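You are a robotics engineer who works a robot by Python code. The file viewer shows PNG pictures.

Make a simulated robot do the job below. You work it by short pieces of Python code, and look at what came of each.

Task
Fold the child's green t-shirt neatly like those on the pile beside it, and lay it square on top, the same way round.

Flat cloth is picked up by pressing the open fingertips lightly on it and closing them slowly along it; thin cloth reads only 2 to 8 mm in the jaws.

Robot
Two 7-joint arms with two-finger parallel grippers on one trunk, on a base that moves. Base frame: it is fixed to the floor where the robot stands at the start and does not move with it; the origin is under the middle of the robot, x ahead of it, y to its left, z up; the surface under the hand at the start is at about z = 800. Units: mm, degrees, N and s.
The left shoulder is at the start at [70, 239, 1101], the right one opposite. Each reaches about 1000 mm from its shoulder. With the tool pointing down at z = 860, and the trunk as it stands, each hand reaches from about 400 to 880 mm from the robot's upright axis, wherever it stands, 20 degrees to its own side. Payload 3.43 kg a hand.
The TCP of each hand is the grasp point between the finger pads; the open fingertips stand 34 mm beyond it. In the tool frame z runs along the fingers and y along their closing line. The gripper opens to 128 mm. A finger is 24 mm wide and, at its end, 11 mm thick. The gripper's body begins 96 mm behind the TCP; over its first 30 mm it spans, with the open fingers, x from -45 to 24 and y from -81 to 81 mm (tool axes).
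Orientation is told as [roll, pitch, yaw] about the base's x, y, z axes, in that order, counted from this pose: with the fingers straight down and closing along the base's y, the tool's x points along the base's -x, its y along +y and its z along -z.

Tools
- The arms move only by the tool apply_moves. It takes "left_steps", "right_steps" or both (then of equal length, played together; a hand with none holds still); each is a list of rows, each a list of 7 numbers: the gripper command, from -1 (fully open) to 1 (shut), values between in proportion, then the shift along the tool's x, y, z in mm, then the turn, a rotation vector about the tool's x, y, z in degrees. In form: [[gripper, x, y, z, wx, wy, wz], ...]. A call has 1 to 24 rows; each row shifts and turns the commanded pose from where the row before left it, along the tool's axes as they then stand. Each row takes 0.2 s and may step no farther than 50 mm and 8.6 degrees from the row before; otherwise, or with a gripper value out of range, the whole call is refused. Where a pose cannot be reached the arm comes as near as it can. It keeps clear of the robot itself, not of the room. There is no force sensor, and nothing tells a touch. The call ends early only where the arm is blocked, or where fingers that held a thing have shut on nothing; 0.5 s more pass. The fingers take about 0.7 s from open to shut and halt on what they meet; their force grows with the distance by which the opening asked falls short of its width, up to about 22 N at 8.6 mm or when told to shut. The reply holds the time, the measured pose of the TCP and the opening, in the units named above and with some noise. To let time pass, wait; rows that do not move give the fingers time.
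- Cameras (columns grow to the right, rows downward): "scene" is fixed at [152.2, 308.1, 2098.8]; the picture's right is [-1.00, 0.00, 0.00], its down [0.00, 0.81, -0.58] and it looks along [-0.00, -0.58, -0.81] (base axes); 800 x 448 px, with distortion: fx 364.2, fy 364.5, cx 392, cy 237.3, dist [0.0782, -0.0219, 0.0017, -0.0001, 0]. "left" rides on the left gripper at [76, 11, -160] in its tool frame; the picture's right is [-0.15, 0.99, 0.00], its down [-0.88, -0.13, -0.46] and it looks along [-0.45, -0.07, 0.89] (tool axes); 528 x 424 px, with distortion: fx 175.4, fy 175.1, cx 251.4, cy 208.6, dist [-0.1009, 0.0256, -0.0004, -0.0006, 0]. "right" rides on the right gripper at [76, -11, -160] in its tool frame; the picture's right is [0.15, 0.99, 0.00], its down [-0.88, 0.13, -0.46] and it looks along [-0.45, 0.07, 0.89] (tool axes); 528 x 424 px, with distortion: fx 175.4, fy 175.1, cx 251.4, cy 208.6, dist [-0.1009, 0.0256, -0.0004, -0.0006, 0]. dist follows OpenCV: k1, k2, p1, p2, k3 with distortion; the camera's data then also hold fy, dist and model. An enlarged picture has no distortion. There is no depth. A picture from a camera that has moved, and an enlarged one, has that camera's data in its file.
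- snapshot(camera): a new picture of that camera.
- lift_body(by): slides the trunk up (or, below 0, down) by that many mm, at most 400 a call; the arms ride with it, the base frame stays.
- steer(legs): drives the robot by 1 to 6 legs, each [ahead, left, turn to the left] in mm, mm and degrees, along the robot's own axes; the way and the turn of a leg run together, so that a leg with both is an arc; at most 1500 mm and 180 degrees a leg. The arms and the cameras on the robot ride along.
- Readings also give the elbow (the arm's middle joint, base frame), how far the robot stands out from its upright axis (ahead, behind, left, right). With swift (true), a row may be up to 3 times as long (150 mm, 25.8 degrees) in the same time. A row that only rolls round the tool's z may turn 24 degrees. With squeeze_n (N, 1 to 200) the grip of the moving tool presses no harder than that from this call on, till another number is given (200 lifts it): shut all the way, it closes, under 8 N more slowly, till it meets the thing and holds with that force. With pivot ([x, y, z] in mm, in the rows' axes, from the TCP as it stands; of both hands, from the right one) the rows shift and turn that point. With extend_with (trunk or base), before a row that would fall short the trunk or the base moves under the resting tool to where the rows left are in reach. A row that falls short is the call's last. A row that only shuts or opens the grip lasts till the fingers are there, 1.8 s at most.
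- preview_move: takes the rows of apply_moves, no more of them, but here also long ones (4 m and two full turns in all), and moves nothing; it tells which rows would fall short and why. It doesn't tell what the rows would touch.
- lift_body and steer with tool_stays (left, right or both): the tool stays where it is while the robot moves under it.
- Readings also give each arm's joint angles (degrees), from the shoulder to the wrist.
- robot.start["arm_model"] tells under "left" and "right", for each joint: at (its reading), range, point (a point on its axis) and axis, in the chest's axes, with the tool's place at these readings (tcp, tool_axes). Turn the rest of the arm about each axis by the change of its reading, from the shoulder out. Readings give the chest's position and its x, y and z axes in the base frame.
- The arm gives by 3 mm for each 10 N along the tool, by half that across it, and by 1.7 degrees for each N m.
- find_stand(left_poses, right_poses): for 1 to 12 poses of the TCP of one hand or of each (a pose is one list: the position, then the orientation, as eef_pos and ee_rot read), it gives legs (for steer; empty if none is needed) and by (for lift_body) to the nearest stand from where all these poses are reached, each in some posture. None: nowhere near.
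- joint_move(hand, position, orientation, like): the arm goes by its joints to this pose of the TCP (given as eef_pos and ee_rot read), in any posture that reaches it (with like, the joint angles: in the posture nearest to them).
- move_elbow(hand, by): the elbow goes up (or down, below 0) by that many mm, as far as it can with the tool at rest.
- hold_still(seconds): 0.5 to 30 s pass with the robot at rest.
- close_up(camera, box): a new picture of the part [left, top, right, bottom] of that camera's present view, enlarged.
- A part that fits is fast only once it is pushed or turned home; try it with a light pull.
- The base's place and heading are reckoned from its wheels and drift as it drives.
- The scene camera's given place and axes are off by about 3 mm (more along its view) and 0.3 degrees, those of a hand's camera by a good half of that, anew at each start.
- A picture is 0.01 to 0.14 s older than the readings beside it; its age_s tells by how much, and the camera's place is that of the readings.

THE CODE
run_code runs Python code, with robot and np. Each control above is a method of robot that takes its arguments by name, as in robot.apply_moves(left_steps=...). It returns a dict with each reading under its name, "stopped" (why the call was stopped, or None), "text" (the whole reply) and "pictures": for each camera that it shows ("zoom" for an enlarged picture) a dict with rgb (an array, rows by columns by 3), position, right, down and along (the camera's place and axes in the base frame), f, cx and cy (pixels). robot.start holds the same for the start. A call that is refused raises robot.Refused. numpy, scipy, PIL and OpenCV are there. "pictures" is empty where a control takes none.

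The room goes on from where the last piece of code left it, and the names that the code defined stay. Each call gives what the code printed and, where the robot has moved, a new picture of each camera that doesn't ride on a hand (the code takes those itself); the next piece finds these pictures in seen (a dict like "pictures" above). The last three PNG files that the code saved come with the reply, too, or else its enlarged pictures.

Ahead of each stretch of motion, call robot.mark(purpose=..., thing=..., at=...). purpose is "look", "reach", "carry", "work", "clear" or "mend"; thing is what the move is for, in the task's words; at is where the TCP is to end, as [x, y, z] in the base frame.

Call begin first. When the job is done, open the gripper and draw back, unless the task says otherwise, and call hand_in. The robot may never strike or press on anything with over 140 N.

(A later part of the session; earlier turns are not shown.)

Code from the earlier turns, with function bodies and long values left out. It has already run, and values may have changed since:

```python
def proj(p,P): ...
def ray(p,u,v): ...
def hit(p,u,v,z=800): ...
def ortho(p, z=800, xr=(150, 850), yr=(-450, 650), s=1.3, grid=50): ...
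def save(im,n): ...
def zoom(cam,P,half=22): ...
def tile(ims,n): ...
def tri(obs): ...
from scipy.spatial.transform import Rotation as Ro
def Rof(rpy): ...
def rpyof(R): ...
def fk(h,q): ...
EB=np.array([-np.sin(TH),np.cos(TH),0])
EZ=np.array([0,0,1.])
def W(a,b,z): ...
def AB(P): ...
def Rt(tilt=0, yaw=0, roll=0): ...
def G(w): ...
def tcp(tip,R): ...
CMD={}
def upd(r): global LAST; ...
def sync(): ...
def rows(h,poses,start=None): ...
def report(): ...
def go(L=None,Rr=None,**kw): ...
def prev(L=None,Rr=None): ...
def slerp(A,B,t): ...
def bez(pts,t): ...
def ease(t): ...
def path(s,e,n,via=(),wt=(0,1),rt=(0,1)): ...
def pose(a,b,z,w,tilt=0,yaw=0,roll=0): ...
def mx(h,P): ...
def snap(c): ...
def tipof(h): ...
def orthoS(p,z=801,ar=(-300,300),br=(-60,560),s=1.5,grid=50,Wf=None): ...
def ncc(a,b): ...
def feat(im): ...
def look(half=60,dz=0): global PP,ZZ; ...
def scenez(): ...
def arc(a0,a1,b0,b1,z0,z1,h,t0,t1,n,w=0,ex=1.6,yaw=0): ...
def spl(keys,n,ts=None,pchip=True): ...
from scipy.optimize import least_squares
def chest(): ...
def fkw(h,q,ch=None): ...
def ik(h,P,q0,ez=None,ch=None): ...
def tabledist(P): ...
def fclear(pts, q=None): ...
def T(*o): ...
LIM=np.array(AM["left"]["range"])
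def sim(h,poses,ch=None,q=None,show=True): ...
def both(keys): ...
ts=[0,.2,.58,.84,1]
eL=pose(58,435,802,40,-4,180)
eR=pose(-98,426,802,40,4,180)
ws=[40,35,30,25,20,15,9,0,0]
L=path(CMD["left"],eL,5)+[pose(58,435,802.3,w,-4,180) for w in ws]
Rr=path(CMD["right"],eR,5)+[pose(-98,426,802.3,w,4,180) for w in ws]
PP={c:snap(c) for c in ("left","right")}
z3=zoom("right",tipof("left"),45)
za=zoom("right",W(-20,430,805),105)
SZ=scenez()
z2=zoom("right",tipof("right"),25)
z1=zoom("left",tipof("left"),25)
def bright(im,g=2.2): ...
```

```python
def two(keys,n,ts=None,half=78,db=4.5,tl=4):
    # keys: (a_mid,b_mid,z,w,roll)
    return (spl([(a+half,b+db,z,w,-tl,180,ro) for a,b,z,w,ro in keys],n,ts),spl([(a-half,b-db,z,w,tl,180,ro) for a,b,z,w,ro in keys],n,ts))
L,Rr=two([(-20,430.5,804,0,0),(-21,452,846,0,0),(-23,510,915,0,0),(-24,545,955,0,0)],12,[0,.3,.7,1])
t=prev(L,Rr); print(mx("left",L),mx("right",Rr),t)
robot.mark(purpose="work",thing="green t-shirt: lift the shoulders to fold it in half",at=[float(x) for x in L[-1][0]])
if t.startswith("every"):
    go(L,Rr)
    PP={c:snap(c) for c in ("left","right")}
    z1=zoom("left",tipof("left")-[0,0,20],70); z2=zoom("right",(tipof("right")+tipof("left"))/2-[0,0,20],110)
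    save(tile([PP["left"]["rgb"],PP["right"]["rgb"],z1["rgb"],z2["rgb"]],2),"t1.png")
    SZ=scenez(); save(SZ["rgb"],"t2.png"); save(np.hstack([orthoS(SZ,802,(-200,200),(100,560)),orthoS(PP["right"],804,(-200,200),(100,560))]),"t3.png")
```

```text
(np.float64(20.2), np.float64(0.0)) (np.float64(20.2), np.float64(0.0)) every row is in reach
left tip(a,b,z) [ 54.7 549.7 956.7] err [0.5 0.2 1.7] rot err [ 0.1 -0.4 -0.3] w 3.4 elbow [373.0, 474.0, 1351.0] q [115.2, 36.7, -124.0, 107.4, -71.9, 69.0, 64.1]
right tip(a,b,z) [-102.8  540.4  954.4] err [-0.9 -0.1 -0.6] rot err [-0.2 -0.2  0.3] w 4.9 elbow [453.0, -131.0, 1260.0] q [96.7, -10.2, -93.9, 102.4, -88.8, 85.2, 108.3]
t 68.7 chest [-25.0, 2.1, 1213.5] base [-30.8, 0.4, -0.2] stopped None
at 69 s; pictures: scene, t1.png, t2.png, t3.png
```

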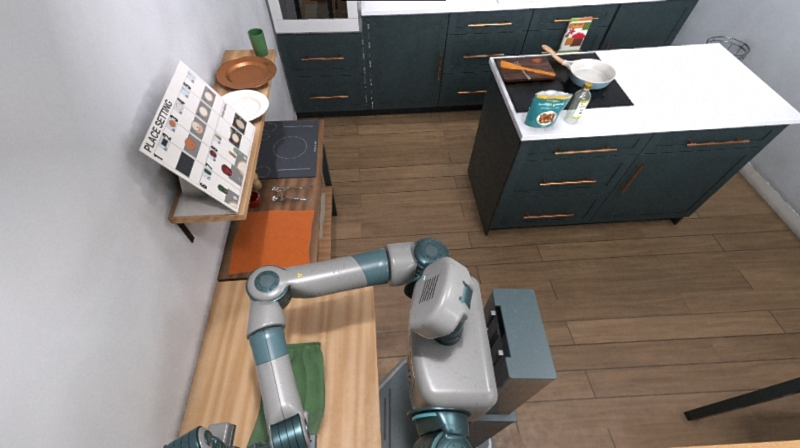

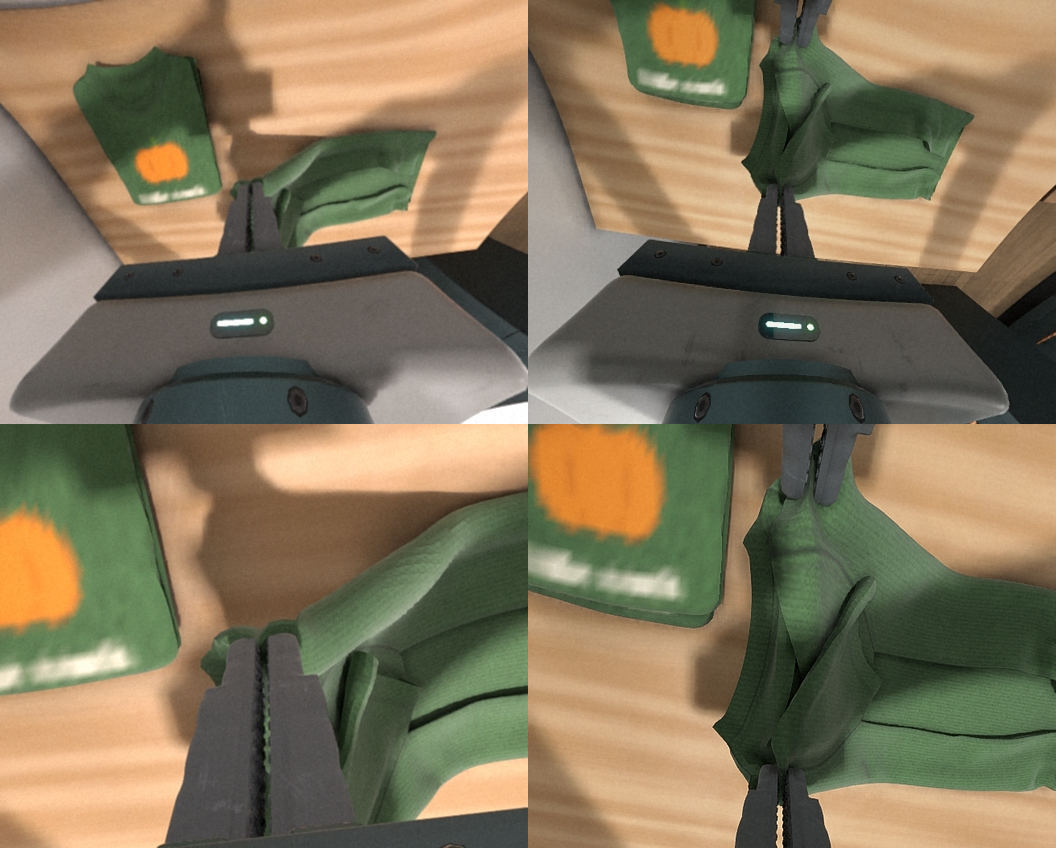

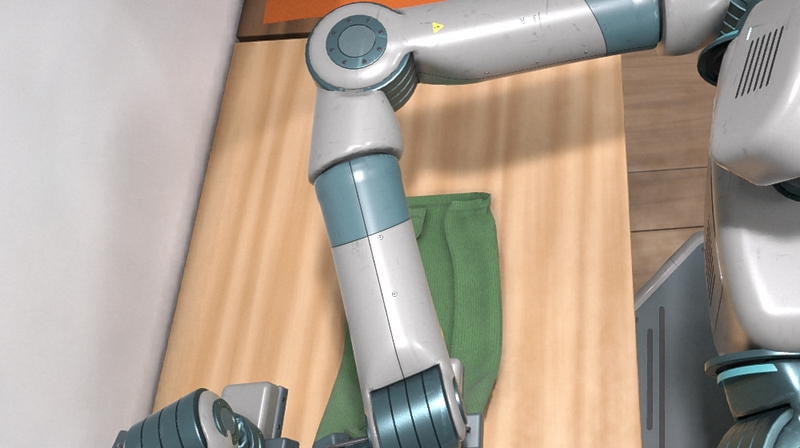

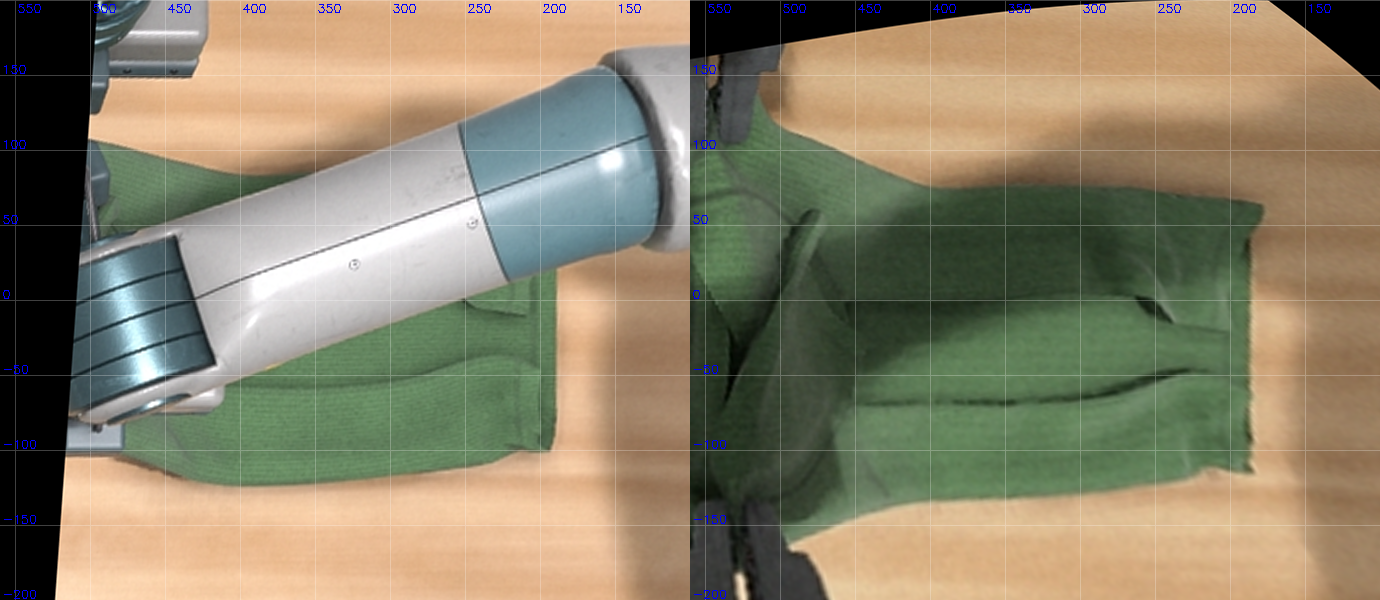

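```python
L,Rr=two([(-24,545,955,0,0),(-25,478,972,0,5),(-26,412,970,0,14),(-26,342,910,0,26),(-26,278,838,0,35)],19,[0,.22,.42,.7,1],db=2)
t=prev(L,Rr); print(mx("left",L),mx("right",Rr),t)
sim("left",L[3::5]); sim("right",Rr[3::5])
robot.mark(purpose="work",thing="green t-shirt: fold the shoulders down onto the hem",at=[float(x) for x in L[-1][0]])
if t.startswith("every"):
    go(L,Rr)
    PP={c:snap(c) for c in ("left","right")}
    z1=zoom("left",tipof("left")-[0,0,10],70); z2=zoom("right",(tipof("right")+tipof("left"))/2-[0,0,10],110)
    save(tile([PP["left"]["rgb"],PP["right"]["rgb"],z1["rgb"],z2["rgb"]],2),"t1.png")
    SZ=scenez(); save(SZ["rgb"],"t2.png"); save(np.hstack([orthoS(SZ,808,(-200,200),(100,560)),orthoS(PP["right"],810,(-200,200),(100,560))]),"t3.png")
```

```text
(np.float64(20.4), np.float64(2.6)) (np.float64(20.4), np.float64(2.6)) every row is in reach
   l [ 115.   25. -122.  103.  -68.   72.   70.] err 0.0 margin 25.0 j 3 elbow [ 410.  402. 1366.] wrist [ 562.  127. 1240.]
   l [ 113.    7. -122.   91.  -65.   80.   76.] err 0.0 margin 25.0 j 3 elbow [ 442.  269. 1364.] wrist [ 570.  -11. 1224.]
   l [ 104.   -9. -126.   74.  -65.   87.   76.] err 0.0 margin 14.0 j 2 elbow [ 451.  149. 1299.] wrist [ 578. -121. 1141.]
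   l [  92.  -23. -131.   50.  -67.   95.   71.] err 0.0 margin -0.0 j 2 elbow [ 425.   51. 1208.] wrist [ 584. -208. 1059.]
   r [ 97.   1. -92. 114. -90.  83. 109.] err 0.0 margin 24.0 j 2 elbow [ 467. -214. 1262.] wrist [ 369.  109. 1240.]
   r [ 92.  21. -90. 129. -97.  75. 106.] err 0.0 margin 15.0 j 4 elbow [ 453. -358. 1226.] wrist [ 377.  -28. 1224.]
   r [  80.   38.  -93.  135. -107.   62.   95.] err 0.0 margin 9.0 j 4 elbow [ 392. -477. 1154.] wrist [ 385. -139. 1141.]
   r [  71.   51.  -97.  131. -109.   47.   78.] err 0.0 margin 13.0 j 4 elbow [ 318. -550. 1118.] wrist [ 391. -225. 1059.]
left tip(a,b,z) [ 53.1 280.  839. ] err [0.8 0.1 1. ] rot err [-0.  -0.5 -0.1] w 3.4 elbow [434.0, 69.0, 1198.0] q [90.3, -19.7, -122.7, 53.2, -75.7, 98.7, 74.4]
right tip(a,b,z) [-103.6  274.7  838.5] err [ 0.3 -1.2  0.5] rot err [-0.2 -0.4  0.2] w 4.9 elbow [320.0, -551.0, 1116.0] q [71.6, 50.8, -96.5, 132.4, -110.7, 47.9, 79.7]
t 74.3 chest [-25.0, -2.5, 1212.7] base [-30.8, 0.4, -0.2] stopped None
at 76 s; pictures: scene, t1.png, t2.png, t3.png
```

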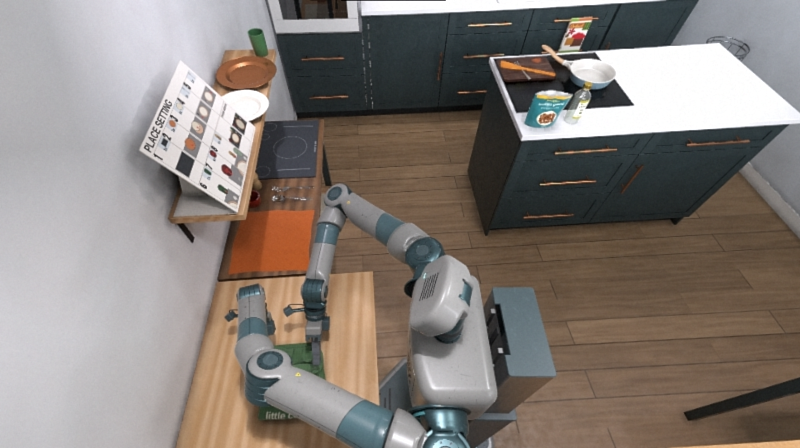

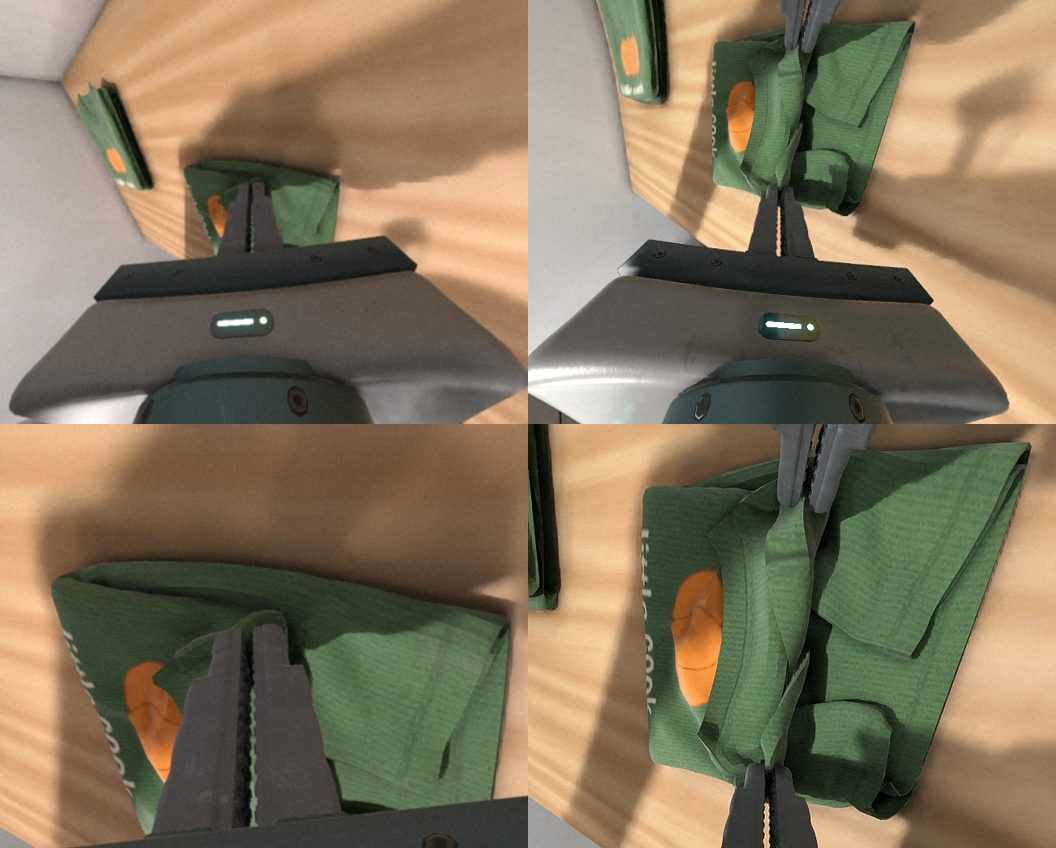

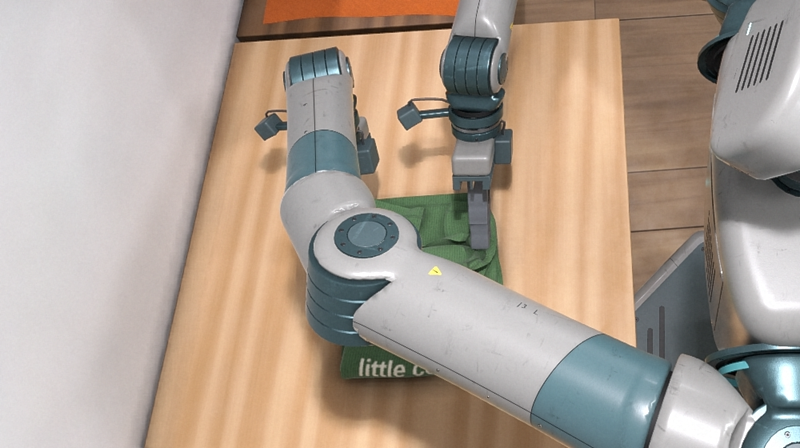

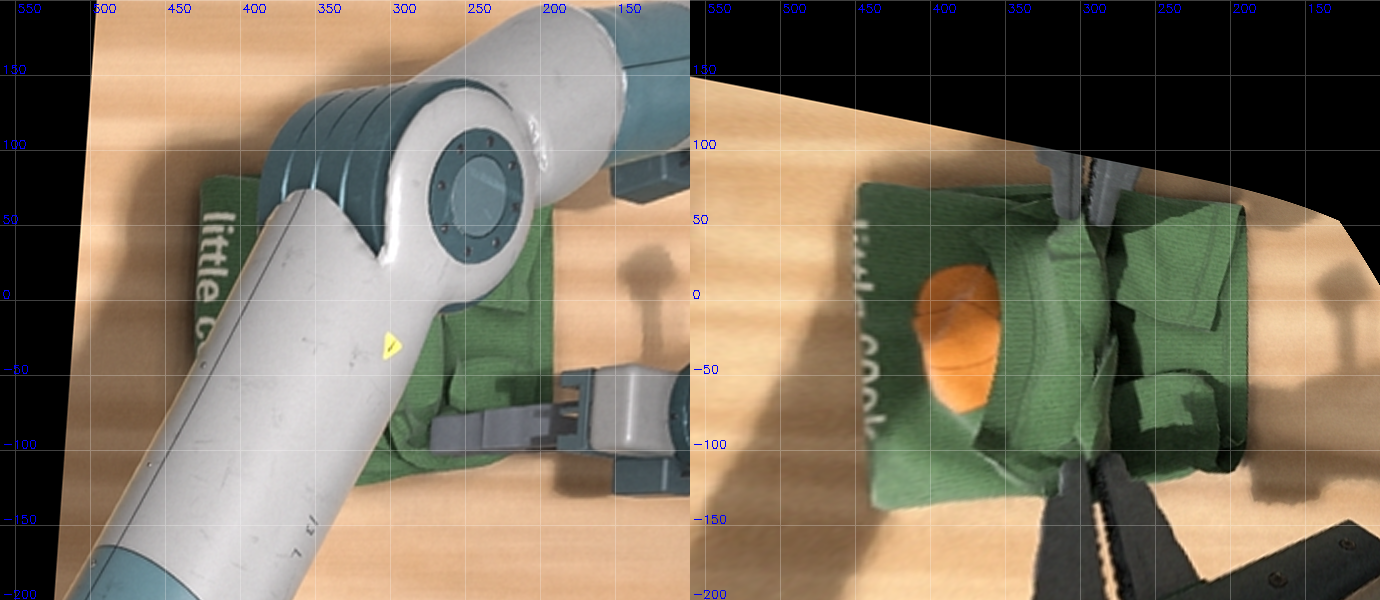

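```python
L,Rr=two([(-26,278,838,0,35),(-26,276,868,0,35)],3,db=2)
tgt=L[-1][0]-102*EB
robot.mark(purpose="work",thing="green t-shirt: draw the top half on over the hem",at=[float(x) for x in tgt])
go(L,Rr)
if not LAST["stopped"]:
    r=robot.steer(legs=[[7.5,-101.7,0]]); upd(r); sync()
    CMD["left"]=CMD["left"][:2]+(0,); CMD["right"]=CMD["right"][:2]+(0,); report()
PP={c:snap(c) for c in ("left","right")}
z1=zoom("left",tipof("left")-[0,0,10],70); z2=zoom("right",(tipof("right")+tipof("left"))/2-[0,0,10],110)
save(tile([PP["left"]["rgb"],PP["right"]["rgb"],z1["rgb"],z2["rgb"]],2),"t1.png")
SZ=scenez(); save(SZ["rgb"],"t2.png"); save(np.hstack([orthoS(SZ,815,(-200,200),(60,520)),orthoS(PP["right"],815,(-200,200),(60,520))]),"t3.png")
```

```text
left tip(a,b,z) [ 53.2 277.3 869. ] err [ 1.  -0.7  0.9] rot err [ 0.3 -0.4 -0. ] w 3.4 elbow [435.0, 70.0, 1217.0] q [93.0, -19.5, -121.2, 54.4, -74.4, 100.7, 74.5]
right tip(a,b,z) [-104.2  272.8  868.5] err [-0.2 -1.1  0.5] rot err [-0.2 -0.4  0.2] w 4.9 elbow [320.0, -555.0, 1132.0] q [74.3, 51.6, -94.5, 134.4, -107.0, 50.1, 80.2]
t 76.9 chest [-25.0, -2.5, 1212.7] base [-30.8, 0.4, -0.2] stopped None
left tip(a,b,z) [ 52.8 178.8 869.3] err [0. 0. 0.] rot err [0. 0. 0.] w 3.4 elbow [442.0, -28.0, 1218.0] q [93.1, -19.4, -121.1, 54.6, -74.4, 100.7, 74.5]
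right tip(a,b,z) [-104.4  174.3  868.4] err [0. 0. 0.] rot err [0. 0. 0.] w 4.9 elbow [327.0, -654.0, 1132.0] q [74.3, 51.6, -94.5, 134.4, -107.1, 50.1, 80.3]
t 78.9 chest [-18.4, -101.3, 1212.7] base [-25.0, -97.5, 0.3] stopped None
at 80 s; pictures: scene, t1.png, t2.png, t3.png
```

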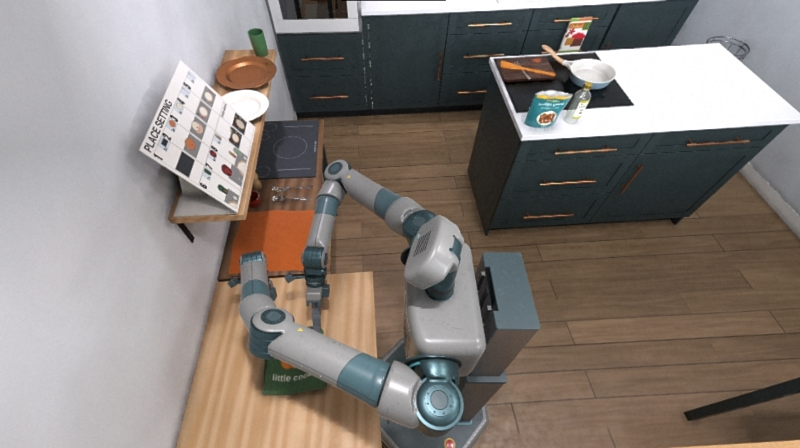

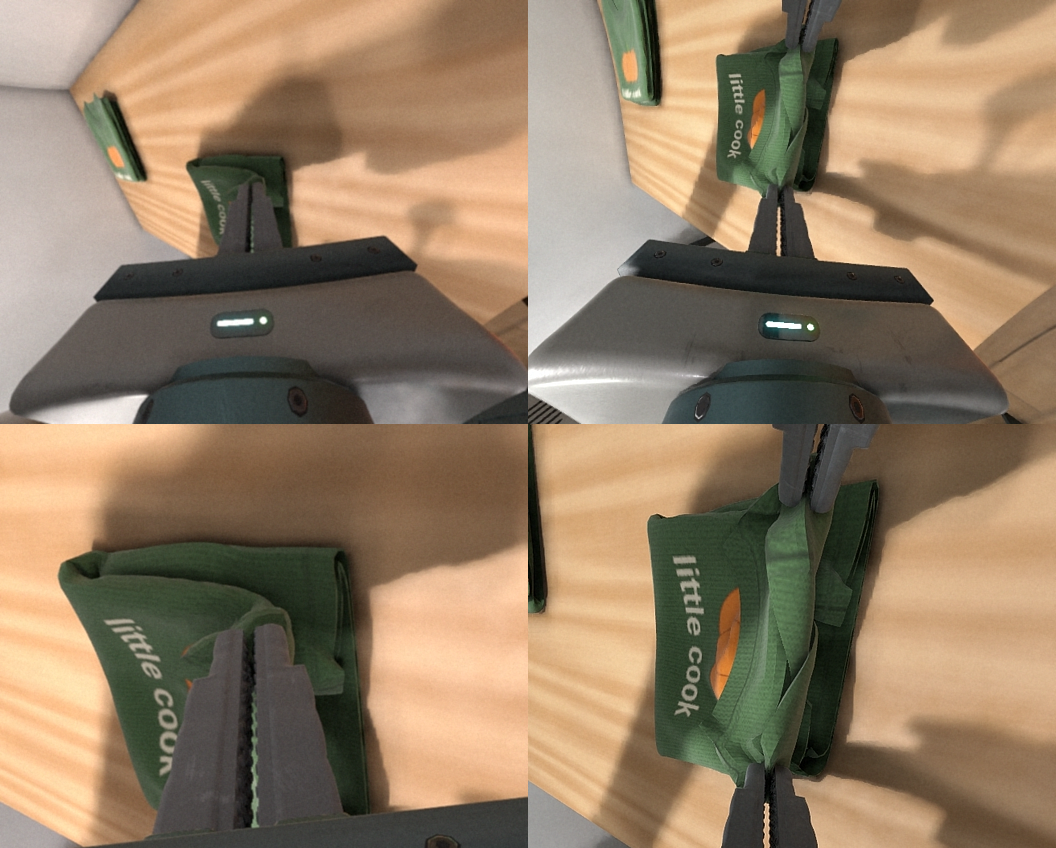

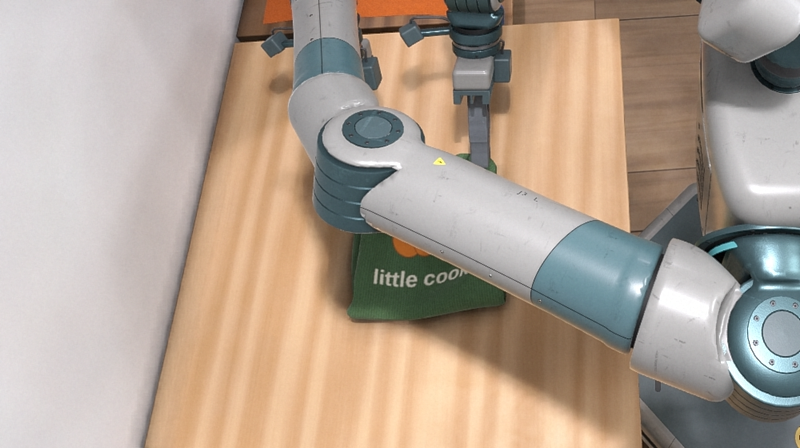

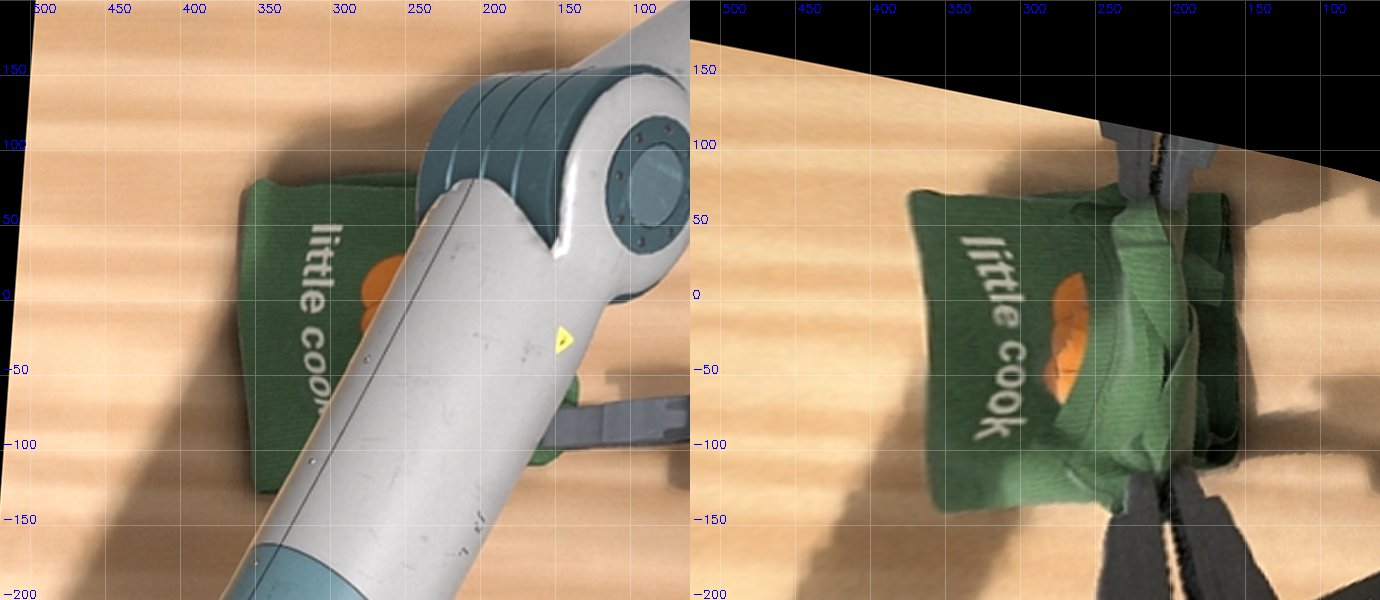

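```python
L,Rr=two([(-26,176.5,868,0,35),(-26,166,840,0,33),(-26,163,828,0,32),(-26,162,830,20,32),(-26,159,836,40,31),(-26,162,868,36,27),(-26,185,892,24,22)],15,[0,.2,.34,.46,.58,.8,1],db=2)
t=prev(L,Rr); print(mx("left",L),mx("right",Rr),t)
sim("left",L[2::3])
robot.mark(purpose="work",thing="green t-shirt: lay the shoulders down",at=[float(x) for x in L[4][0]])
if t.startswith("every"):
    go(L,Rr)
    PP={c:snap(c) for c in ("left","right")}
    z1=zoom("left",W(20,200,820),70); z2=zoom("right",W(-26,215,820),100)
    save(tile([PP["left"]["rgb"],PP["right"]["rgb"],z1["rgb"],z2["rgb"]],2),"t1.png")
    SZ=scenez(); save(SZ["rgb"],"t2.png"); save(np.hstack([orthoS(SZ,815,(-200,200),(60,520)),orthoS(PP["right"],815,(-200,200),(60,520))]),"t3.png")
```

```text
(np.float64(13.9), np.float64(1.8)) (np.float64(13.9), np.float64(1.8)) every row is in reach
   l [  90.  -21. -122.   50.  -76.   98.   72.] err 0.0 margin 2.0 j 2 elbow [ 438.  -38. 1193.] wrist [ 591. -312. 1066.]
   l [  89.  -21. -122.   49.  -76.   97.   72.] err 0.0 margin 2.0 j 2 elbow [ 437.  -39. 1185.] wrist [ 591. -311. 1057.]
   l [  90.  -20. -121.   51.  -75.   97.   73.] err 0.0 margin 3.0 j 2 elbow [ 440.  -34. 1194.] wrist [ 591. -310. 1069.]
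   l [  94.  -16. -118.   59.  -74.   95.   75.] err 0.0 margin 7.0 j 2 elbow [ 451.   -6. 1225.] wrist [ 590. -291. 1108.]
   l [  98.   -8. -115.   70.  -74.   91.   78.] err 0.0 margin 15.0 j 2 elbow [ 465.   47. 1255.] wrist [ 587. -247. 1142.]
left tip(a,b,z) [ 51.6 186.9 892.3] err [-0.5 -0.3  0.3] rot err [ 0.3 -0.1 -0. ] w 24.3 elbow [464.0, 50.0, 1258.0] q [98.0, -8.2, -114.7, 70.8, -73.8, 91.1, 79.0]
right tip(a,b,z) [-104.2  182.1  892.5] err [-0.1 -1.   0.5] rot err [0.  0.1 0. ] w 23.9 elbow [382.0, -602.0, 1161.0] q [81.6, 42.2, -93.5, 136.0, -105.5, 66.3, 92.1]
t 87.2 chest [-18.2, -101.3, 1212.7] base [-25.0, -97.4, 0.3] stopped None
at 87 s; pictures: scene, t1.png, t2.png, t3.png
```

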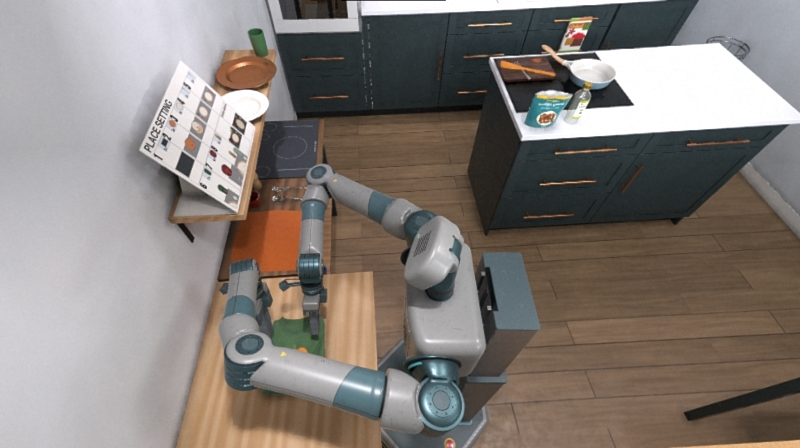

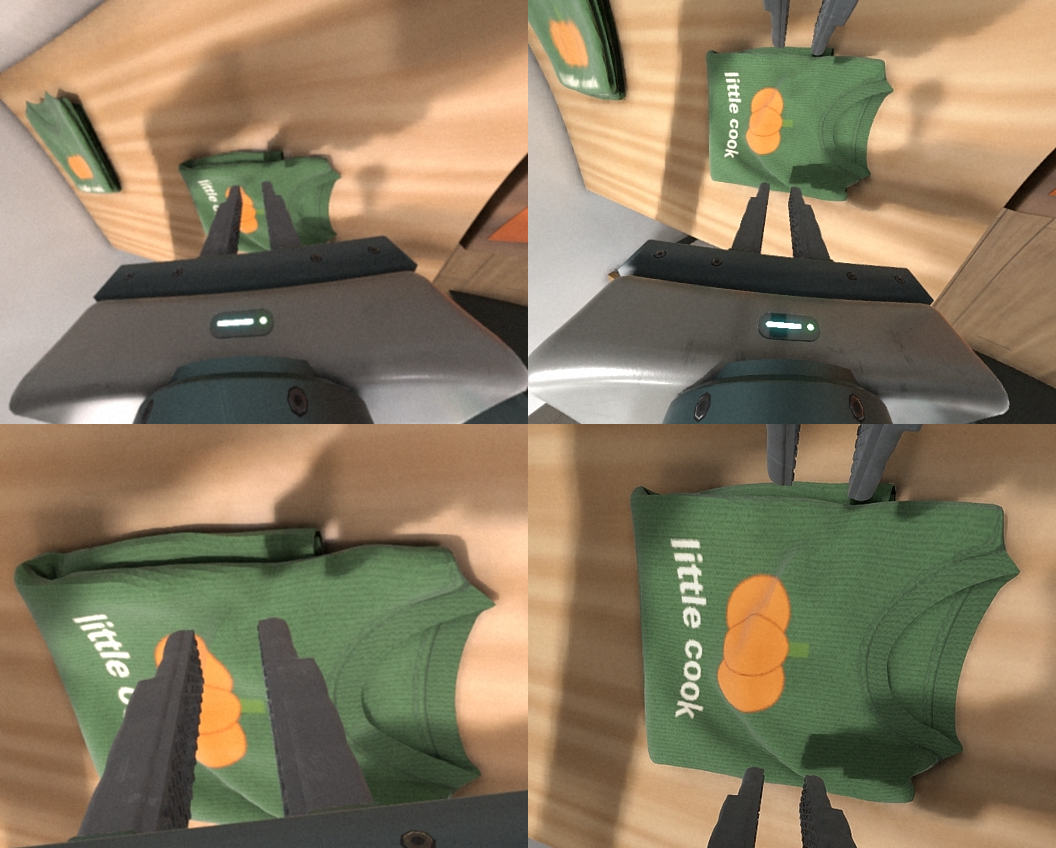

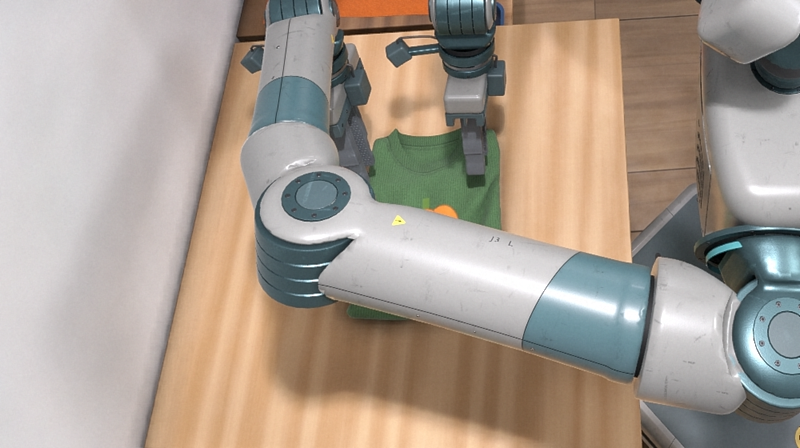

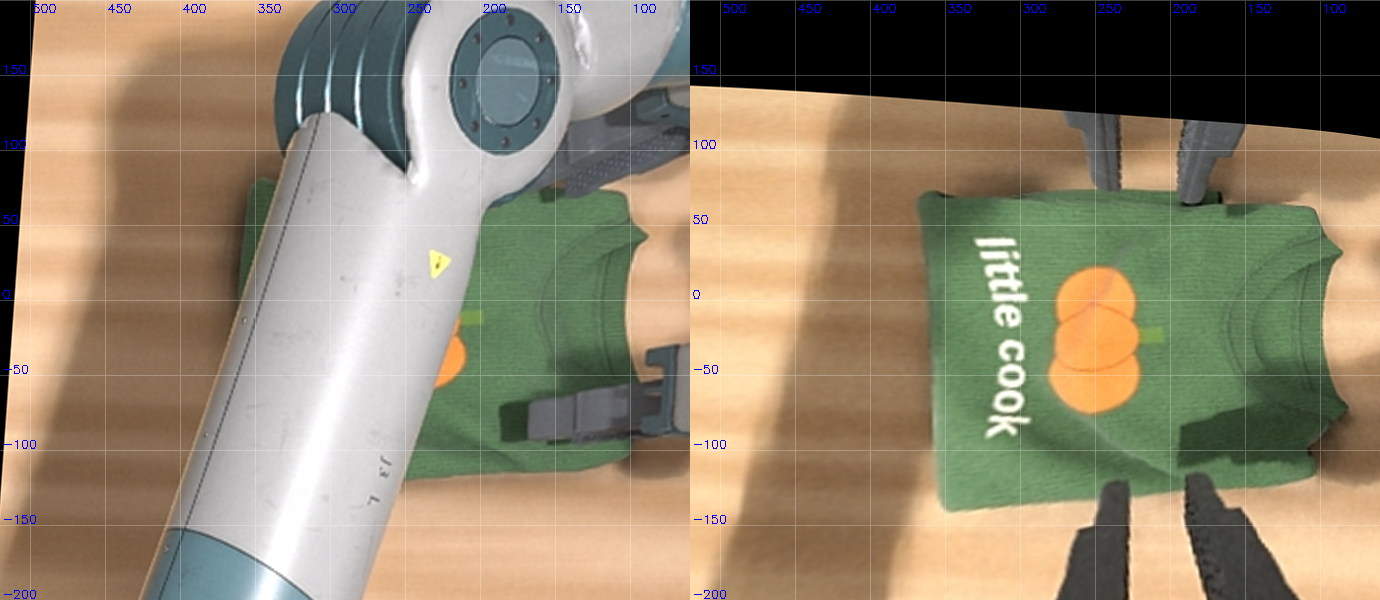

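```python
def swivel(h,q):
    p,R,pts=fk(h,q); s,e,w=pts[1],pts[3],pts[5]; d=(w-s)/np.linalg.norm(w-s)
    up=EZ-d*d[2]; up/=np.linalg.norm(up); out=np.cross(up,d)*(1 if h=="left" else -1)
    v=e-s; return np.degrees(np.arctan2(v@up,v@out))
logL=[[113.6,25.3,-89.8,100,-67.2,96.2,-104],[95,13,-99,70.6,-90.1,80.1,-118.1],[93.7,12.8,-101.3,70.4,-90.5,77.2,-117.8],[104,-.9,-120,142.7,-130.1,102.8,-28.3],[114.3,16.7,-112.3,121.3,-113.2,76.9,-66.7],[109,1.9,-118.8,141.3,-119.9,84.9,-31.8],[93.4,3,-117.4,141.5,-110.4,71.1,-35],[81.7,10.8,-108,67.9,-49.8,94.2,-124],[87.4,8.5,-111.5,62.2,-62.3,83.7,-128],[103,20.7,-125.2,98.8,-77.2,59.5,73.2],[115.2,36.7,-124,107.4,-71.9,69,64.1],[90.3,-19.7,-122.7,53.2,-75.7,98.7,74.4],[98,-8.2,-114.7,70.8,-73.8,91.1,79]]
logR=[[126,58,-98.3,125.4,-61.6,97.4,-112.1],[100,40.3,-106.2,84.8,-81.6,81,-141.1],[90.9,64.2,-111.1,142.1,-155.8,70.9,-90.2],[99.3,58,-108.3,127.2,-128.3,65.9,-104.1],[92.1,66,-104.8,139,-131.9,71.5,-102.2],[83.5,63.7,-111.4,138,-113.5,74.7,-105.6],[84.1,39,-112,83.2,-61.7,101.4,-142.6],[88.8,3.5,-105.4,115.1,-101.9,78.2,109.5],[96.7,-10.2,-93.9,102.4,-88.8,85.2,108.3],[71.6,50.8,-96.5,132.4,-110.7,47.9,79.7],[81.6,42.2,-93.5,136,-105.5,66.3,92.1]]
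print([round(swivel("left",q)) for q in logL]); print([round(swivel("right",q)) for q in logR])
def iks(h,P,q0,phi,ch):
    def f(q):
        p,R,pts=fkw(h,q,ch)
        return np.r_[p-P[0],Ro.from_matrix(R@P[1].T).as_rotvec()*300,(swivel(h,q)-phi)*1.0,(q-q0)*0.001]
    s=least_squares(f,np.array(q0,float)); return s.x,np.linalg.norm(s.fun[:6]),fkw(h,s.x,ch)[2]
def stand(x,y,hd,z): R=Ro.from_euler("z",hd,degrees=True).as_matrix(); return (np.array([x,y,z])+R@np.array([5.,0,0]),R)
def wallgap(P): return round(float(632+0.07*(P[0]-450)-P[1]))
def lay(a,z,tilt,w=0,bc=715,half=85): return pose(a,bc+half,z,w,tilt,270,-4),pose(a,bc-half,z,w,tilt,270,4)
LAY=[lay(255,1075,30),lay(130,950,38),lay(12,846,45),lay(-30,900,40)]
for st in [(-10,-60,25,1212),(0,-30,20,1212),(0,-30,20,1300),(10,-80,30,1260)]:
    ch=stand(*st); print("stand",st)
    for phi in (30,55):
        q=np.array([100,20,-120,90,-80,70,130.])
        for Pl,Pr in LAY:
            q,e,pts=iks("left",Pl,q,phi,ch); m=np.minimum(q-LIM[:,0],LIM[:,1]-q)
            print("  L",phi,q.round(),round(e,1),"margin",m.min().round(),"j",m.argmin()+1,"elbow",pts[3].round(),"gap",wallgap(pts[3]))
    q=np.array([90,10,-100,90,-90,70,0.])
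    for Pl,Pr in LAY:
        q,e,pts=iks("right",Pr,q,12,ch); m=np.minimum(q-LIM[:,0],LIM[:,1]-q)
        print("  R",q.round(),round(e,1),"margin",m.min().round(),"j",m.argmin()+1,"elbow",pts[3].round())
```

```text
[7, 9, 11, 30, 27, 32, 19, 13, 19, 31, 27, 31, 26]
[1, 12, 12, 10, 8, 14, 19, 10, 8, 3, 0]
stand (-10, -60, 25, 1212)
  L 30 [ 111.   22. -123.   57.  -60.   51.   97.] 0.0 margin 24.0 j 3 elbow [ 248.  471. 1342.] gap 147
  L 30 [ 110.   41. -130.   98. -105.   29.  139.] 0.0 margin 17.0 j 3 elbow [ 139.  562. 1311.] gap 48
  L 30 [  99.   55. -134.  116. -162.   31.  180.] 0.0 margin -8.0 j 7 elbow [  54.  605. 1234.] gap -1
  L 30 [ 114.   58. -142.  124. -143.   32.  167.] 0.0 margin 5.0 j 7 elbow [  18.  605. 1290.] gap -4
  L 55 [ 118.   14. -148.   57.  -30.   42.   85.] 0.0 margin -1.0 j 3 elbow [ 261.  429. 1390.] gap 190
  L 55 [ 122.   27. -156.   98. -108.    9.  157.] 0.0 margin -9.0 j 3 elbow [ 185.  500. 1394.] gap 113
  L 55 [ 114.   39. -162.  116. -193.   30.  227.] 0.0 margin -55.0 j 7 elbow [ 137.  560. 1323.] gap 50
  L 55 [ 127.   40. -167.  124. -180.   24.  217.] 0.0 margin -45.0 j 7 elbow [  97.  553. 1386.] gap 54
  R [ 102.    1.  -98.   60. -105.   81.   -8.] 0.0 margin 24.0 j 2 elbow [ 526.  -48. 1300.]
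  R [  93.    1. -102.   89. -123.   88.   24.] 0.0 margin 24.0 j 2 elbow [ 534.  -45. 1232.]
  R [  84.   -8. -112.   97. -135.   98.   45.] 0.0 margin 15.0 j 2 elbow [ 493.   13. 1156.]
  R [  90.   -9. -107.  103. -125.  100.   47.] 0.0 margin 14.0 j 2 elbow [ 492.   20. 1202.]
stand (0, -30, 20, 1212)
  L 30 [ 116.   30. -126.   71.  -67.   48.  109.] 0.0 margin 21.0 j 3 elbow [ 253.  520. 1363.] gap 98
  L 30 [ 114.   47. -134.  107. -116.   32.  152.] 0.0 margin 13.0 j 3 elbow [ 158.  598. 1320.] gap 13
  L 30 [ 101.   61. -137.  124. -167.   37.  185.] 0.0 margin -13.0 j 7 elbow [  77.  639. 1232.] gap -33
  L 30 [ 119.   63. -148.  132. -150.   38.  175.] 0.0 margin -3.0 j 7 elbow [  41.  639. 1289.] gap -36
  L 55 [ 125.   20. -151.   71.  -36.   36.   94.] 0.0 margin -4.0 j 3 elbow [ 267.  465. 1423.] gap 154
  L 55 [ 127.   32. -160.  107.   44.  -13.    6.] 0.0 margin -13.0 j 3 elbow [ 206.  531. 1410.] gap 84
  L 55 [ 116.   43. -165.  124.  -12.  -37.   45.] 0.0 margin -18.0 j 3 elbow [ 166.  594. 1323.] gap 19
  L 55 [ 130.   44. -172.  132.   -1.  -31.   37.] 0.0 margin -25.0 j 3 elbow [ 124.  586. 1388.] gap 23
  R [ 102.   -1.  -97.   63. -105.   81.   -7.] 0.0 margin 22.0 j 2 elbow [ 527.  -48. 1302.]
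  R [  93.   -1. -102.   91. -124.   88.   24.] 0.0 margin 22.0 j 2 elbow [ 535.  -44. 1233.]
  R [  84.  -11. -113.  100. -136.   99.   45.] 0.0 margin 12.0 j 2 elbow [ 496.   16. 1156.]
  R [  90.  -12. -107.  106. -125.  101.   47.] 0.0 margin 11.0 j 2 elbow [ 495.   23. 1202.]
stand (0, -30, 20, 1300)
  L 30 [ 108.   31. -126.   73.  -74.   42.  113.] 0.0 margin 21.0 j 3 elbow [ 263.  530. 1404.] gap 89
  L 30 [ 102.   46. -131.  104. -131.   30.  161.] 0.0 margin 11.0 j 7 elbow [ 176.  602. 1346.] gap 11
  L 30 [  83.   59. -128.  116. -179.   36.  190.] 0.0 margin -18.0 j 7 elbow [  89.  634. 1249.] gap -27
  L 30 [  97.   63. -136.  126. -163.   38.  179.] 0.0 margin -7.0 j 7 elbow [  57.  644. 1303.] gap -39
  L 55 [ 118.   21. -151.   73.  -42.   28.   98.] 0.0 margin -4.0 j 3 elbow [ 286.  477. 1467.] gap 144
  L 55 [ 115.   32. -158.  104.   20.  -17.   27.] 0.0 margin -11.0 j 3 elbow [ 236.  543. 1431.] gap 74
  L 55 [ 100.   44. -159.  116.  -19.  -40.   47.] 0.0 margin -12.0 j 3 elbow [ 185.  599. 1328.] gap 15
  L 55 [ 113.   46. -166.  126.   -9.  -36.   39.] 0.0 margin -19.0 j 3 elbow [ 153.  605. 1392.] gap 7
  R [  96.   -1. -100.   65. -110.   76.   -3.] 0.0 margin 22.0 j 2 elbow [ 535.  -48. 1341.]
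  R [  86.   -3. -108.   88. -130.   84.   27.] 0.0 margin 20.0 j 2 elbow [ 530.  -37. 1266.]
  R [  76.  -13. -119.   92. -142.   93.   47.] 0.0 margin 10.0 j 2 elbow [ 479.   20. 1187.]
  R [  82.  -13. -115.  101. -133.   96.   49.] 0.0 margin 10.0 j 2 elbow [ 485.   28. 1232.]
stand (10, -80, 30, 1260)
  L 30 [ 106.   17. -121.   54.  -60.   49.   94.] 0.0 margin 26.0 j 3 elbow [ 252.  454. 1359.] gap 164
  L 30 [ 103.   37. -128.   93. -107.   26.  136.] 0.0 margin 19.0 j 3 elbow [ 141.  544. 1324.] gap 66
  L 30 [  91.   50. -130.  109. -166.   27.  180.] 0.0 margin -8.0 j 7 elbow [  50.  582. 1245.] gap 22
  L 30 [ 103.   54. -136.  118. -147.   29.  166.] 0.0 margin 6.0 j 7 elbow [  15.  587. 1300.] gap 15
  L 55 [ 113.   10. -146.   54.  -29.   40.   81.] 0.0 margin 1.0 j 3 elbow [ 268.  416. 1404.] gap 203
  L 55 [ 115.   24. -153.   93. -116.    7.  162.] 0.0 margin -6.0 j 3 elbow [ 192.  490. 1403.] gap 124
  L 55 [ 105.   36. -158.  109. -200.   28.  230.] 0.0 margin -58.0 j 7 elbow [ 136.  546. 1327.] gap 64
  L 55 [ 117.   38. -162.  118. -187.   23.  219.] 0.0 margin -47.0 j 7 elbow [ 100.  545. 1391.] gap 62
  R [  99.    7. -100.   68. -108.   81.    1.] 0.0 margin 30.0 j 2 elbow [ 567.  -54. 1326.]
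  R [  90.    3. -105.   90. -126.   88.   30.] 0.0 margin 26.0 j 2 elbow [ 560.  -32. 1251.]
  R [  80.   -8. -115.   94. -137.   98.   49.] 0.0 margin 15.0 j 2 elbow [ 503.   31. 1173.]
  R [  86.   -9. -110.  101. -127.  100.   51.] 0.0 margin 14.0 j 2 elbow [ 505.   39. 1219.]
at 87 s; pictures: none, as the robot has not moved
```

```python
import itertools
def quick(h,P,ch,phi):
    c,A=ch; sg=1 if h=="left" else -1
    s=c+A@np.array([66,240*sg,0]); w=P[0]-236*P[1][:,2]; d=w-s; D=np.linalg.norm(d); d/=D
    l1,l2=430,338
    if D>l1+l2-15 or D<335: return None
    al=(l1*l1-l2*l2+D*D)/(2*D); r=np.sqrt(l1*l1-al*al); up=EZ-d*d[2]; up/=np.linalg.norm(up); out=np.cross(up,d)*sg
    e=s+al*d+r*(np.cos(np.radians(phi))*out+np.sin(np.radians(phi))*up)
    u=A.T@(e-s)/l1
    return D,wallgap(e),np.degrees(np.arcsin(u[1]*sg))
LAY=[lay(255,1075,30),lay(130,950,30),lay(12,846,32),lay(0,900,25)]
res=[]
for st in itertools.product((-40,-10,20),range(-220,-40,20),range(10,55,5),(1130,1212,1290)):
    ch=stand(*st); l=[quick("left",a,ch,30) for a,b in LAY]; r=[quick("right",b,ch,8) for a,b in LAY]
    if any(x is None for x in l+r): continue
    res.append((min(x[1] for x in l),st,round(max(x[0] for x in l)),round(max(x[0] for x in r)),round(min(x[2] for x in r))))
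res=[x for x in res if x[2]<745 and x[3]<745 and x[4]>-17]
res.sort(key=lambda x:-x[0]); print(*res[:25],sep="\n")
```

```text
(86, (20, -140, 30, 1290), 731, 716, -15)
(84, (20, -140, 30, 1212), 737, 722, -13)
(78, (20, -120, 35, 1290), 742, 677, -7)
(72, (20, -120, 30, 1130), 742, 721, -10)
(68, (20, -120, 30, 1290), 721, 699, -12)
(66, (-10, -120, 25, 1290), 726, 738, -16)
(66, (20, -120, 30, 1212), 727, 705, -11)
(65, (20, -120, 25, 1130), 722, 742, -16)
(63, (-10, -120, 25, 1212), 732, 744, -15)
(61, (20, -100, 35, 1290), 732, 661, -5)
(58, (-10, -100, 30, 1290), 737, 701, -8)
(58, (20, -100, 35, 1212), 738, 668, -3)
(57, (-40, -100, 25, 1290), 743, 741, -12)
(55, (-10, -100, 30, 1212), 743, 707, -7)
(54, (20, -100, 30, 1130), 733, 705, -8)
(52, (-10, -100, 25, 1130), 738, 744, -14)
(50, (20, -100, 30, 1290), 711, 683, -10)
(48, (-10, -100, 25, 1290), 716, 722, -14)
(48, (20, -100, 30, 1212), 717, 689, -9)
(47, (20, -100, 25, 1130), 713, 726, -14)
(46, (-10, -100, 25, 1212), 723, 728, -13)
(45, (20, -80, 35, 1130), 744, 669, 0)
(43, (20, -80, 35, 1290), 723, 645, -2)
(41, (-10, -80, 30, 1290), 728, 685, -6)
(41, (20, -100, 25, 1290), 690, 704, -16)
at 87 s; pictures: none, as the robot has not moved
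```

```python
a=robot.close_up(camera="scene",box=[340,260,560,448])["pictures"]["zoom"]; save(a["rgb"],"t2.png"); ZT=a
LAY=[lay(255,1075,30),lay(130,950,26),lay(12,846,20),lay(0,910,15)]
for st in [(10,-130,29,1212),(10,-130,29,1290)]:
    ch=stand(*st); print("stand",st)
    for phi in (25,40):
        q=np.array([100,20,-120,90,-80,70,130.])
        for Pl,Pr in LAY:
            q,e,pts=iks("left",Pl,q,phi,ch); m=np.minimum(q-LIM[:,0],LIM[:,1]-q)
            print("  L",phi,q.round(),round(e,1),"margin",m.min().round(),"j",m.argmin()+1,"elbow",pts[3].round(),"gap",wallgap(pts[3]))
    q=np.array([90,10,-100,90,-90,70,0.])
    for Pl,Pr in LAY:
        q,e,pts=iks("right",Pr,q,8,ch); m=np.minimum(q-LIM[:,0],LIM[:,1]-q)
        print("  R",q.round(),round(e,1),"margin",m.min().round(),"j",m.argmin()+1,"elbow",pts[3].round())
```

```text
stand (10, -130, 29, 1212)
  L 25 [ 106.   18. -117.   43.  -57.   57.   84.] 0.0 margin 30.0 j 3 elbow [ 256.  405. 1312.] gap 213
  L 25 [ 105.   36. -121.   79.  -75.   45.  103.] 0.0 margin 26.0 j 3 elbow [ 153.  488. 1290.] gap 123
  L 25 [ 100.   47. -124.   95.  -89.   43.  113.] 0.0 margin 23.0 j 3 elbow [  86.  522. 1249.] gap 84
  L 25 [ 108.   46. -126.   95.  -79.   52.  109.] 0.0 margin 21.0 j 3 elbow [  83.  517. 1294.] gap 90
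  L 40 [ 110.   16. -132.   43.  -41.   53.   79.] 0.0 margin 15.0 j 3 elbow [ 261.  390. 1335.] gap 228
  L 40 [ 113.   31. -138.   79.  -59.   35.   97.] 0.0 margin 9.0 j 3 elbow [ 172.  464. 1337.] gap 148
  L 40 [ 110.   40. -142.   95.  -79.   31.  111.] 0.0 margin 5.0 j 3 elbow [ 117.  502. 1303.] gap 106
  L 40 [ 118.   39. -143.   95.  -67.   40.  104.] 0.0 margin 4.0 j 3 elbow [ 109.  492. 1350.] gap 117
  R [ 100.   -4.  -94.   50. -108.   84.   -9.] 0.0 margin 19.0 j 2 elbow [ 524.  -46. 1285.]
  R [  92.   -2.  -98.   74. -112.   85.   14.] 0.0 margin 21.0 j 2 elbow [ 540.  -58. 1228.]
  R [  86.   -5. -103.   83. -112.   82.   28.] 0.0 margin 18.0 j 2 elbow [ 523.  -38. 1176.]
  R [  91.   -4.  -99.   84. -103.   84.   25.] 0.0 margin 19.0 j 2 elbow [ 530.  -45. 1219.]
stand (10, -130, 29, 1290)
  L 25 [ 100.   20. -117.   46.  -60.   51.   86.] 0.0 margin 30.0 j 3 elbow [ 256.  415. 1350.] gap 203
  L 25 [  97.   36. -120.   77.  -80.   40.  104.] 0.0 margin 27.0 j 3 elbow [ 164.  489. 1320.] gap 123
  L 25 [  90.   45. -121.   90.  -95.   39.  114.] 0.0 margin 26.0 j 3 elbow [  98.  519. 1272.] gap 88
  L 25 [  98.   45. -123.   92.  -86.   47.  110.] 0.0 margin 24.0 j 3 elbow [  96.  520. 1320.] gap 88
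  L 40 [ 105.   17. -132.   46.  -43.   46.   80.] 0.0 margin 15.0 j 3 elbow [ 264.  401. 1376.] gap 218
  L 40 [ 105.   31. -137.   77.  -65.   30.   99.] 0.0 margin 10.0 j 3 elbow [ 186.  469. 1365.] gap 144
  L 40 [  99.   39. -139.   90.  -86.   27.  114.] 0.0 margin 8.0 j 3 elbow [ 133.  504. 1323.] gap 105
  L 40 [ 108.   39. -141.   92.  -75.   36.  107.] 0.0 margin 6.0 j 3 elbow [ 127.  500. 1374.] gap 110
  R [  94.   -3.  -97.   52. -112.   79.   -5.] 0.0 margin 20.0 j 2 elbow [ 532.  -49. 1320.]
  R [  87.   -2. -101.   72. -116.   80.   15.] 0.0 margin 21.0 j 2 elbow [ 535.  -54. 1260.]
  R [  80.   -7. -107.   78. -117.   77.   28.] 0.0 margin 16.0 j 2 elbow [ 510.  -34. 1206.]
  R [  85.   -5. -103.   82. -108.   79.   26.] 0.0 margin 18.0 j 2 elbow [ 524.  -41. 1250.]
at 87 s; pictures: t2.png
```

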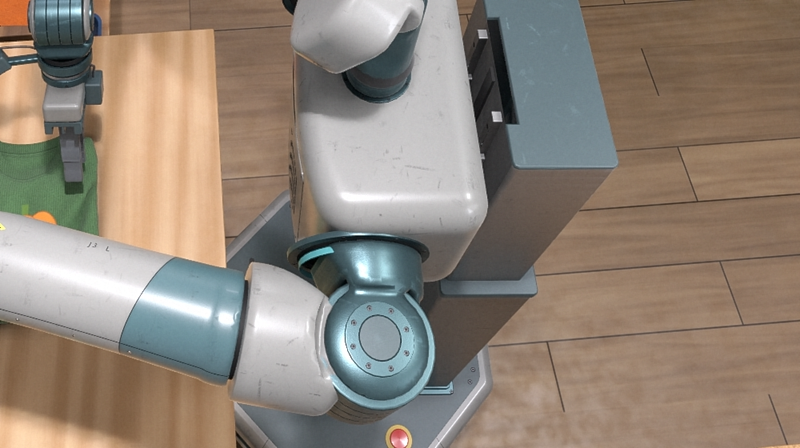

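```python
L=spl([(52,187,892,24,-4,180,22),(52,270,896,30,-4,180,8),(51,328,862,32,-4,180,0)],8)
Rr=spl([(-104,183,892,24,4,180,22),(-112,265,896,30,4,180,8),(-116,322,862,32,4,180,0)],8)
robot.mark(purpose="reach",thing="green t-shirt: both corners of the fold",at=[float(x) for x in L[-1][0]])
go(L,Rr)
PP={c:snap(c) for c in ("left","right")}
z1=zoom("left",W(51,335,820),45); z2=zoom("right",W(-116,330,820),45); z3=zoom("right",W(51,335,820),45)
save(tile([PP["right"]["rgb"],z3["rgb"],z1["rgb"],z2["rgb"]],2),"t1.png")
save(np.hstack([orthoS(PP["left"],815,(-160,120),(60,400),2.2,20),orthoS(PP["right"],815,(-160,120),(60,400),2.2,20)]),"t2.png")
SZ=scenez(); save(orthoS(SZ,815,(-200,200),(60,520),2),"t3.png")
```

```text
left tip(a,b,z) [ 50.6 328.6 861.8] err [-0.4  0.5 -0.2] rot err [ 0.2  0.1 -0.2] w 30.4 elbow [448.0, 288.0, 1253.0] q [97.4, 24.1, -113.2, 100.6, -82.8, 70.1, 76.9]
right tip(a,b,z) [-116.3  322.2  862.1] err [-0.2  0.1  0.1] rot err [0.1 0.2 0. ] w 30.8 elbow [475.0, -342.0, 1178.0] q [86.0, 4.8, -99.7, 119.4, -102.3, 84.6, 111.9]
t 90.2 chest [-18.1, -98.7, 1212.9] base [-25.0, -97.4, 0.3] stopped None
at 90 s; pictures: scene, t1.png, t2.png, t3.png
```

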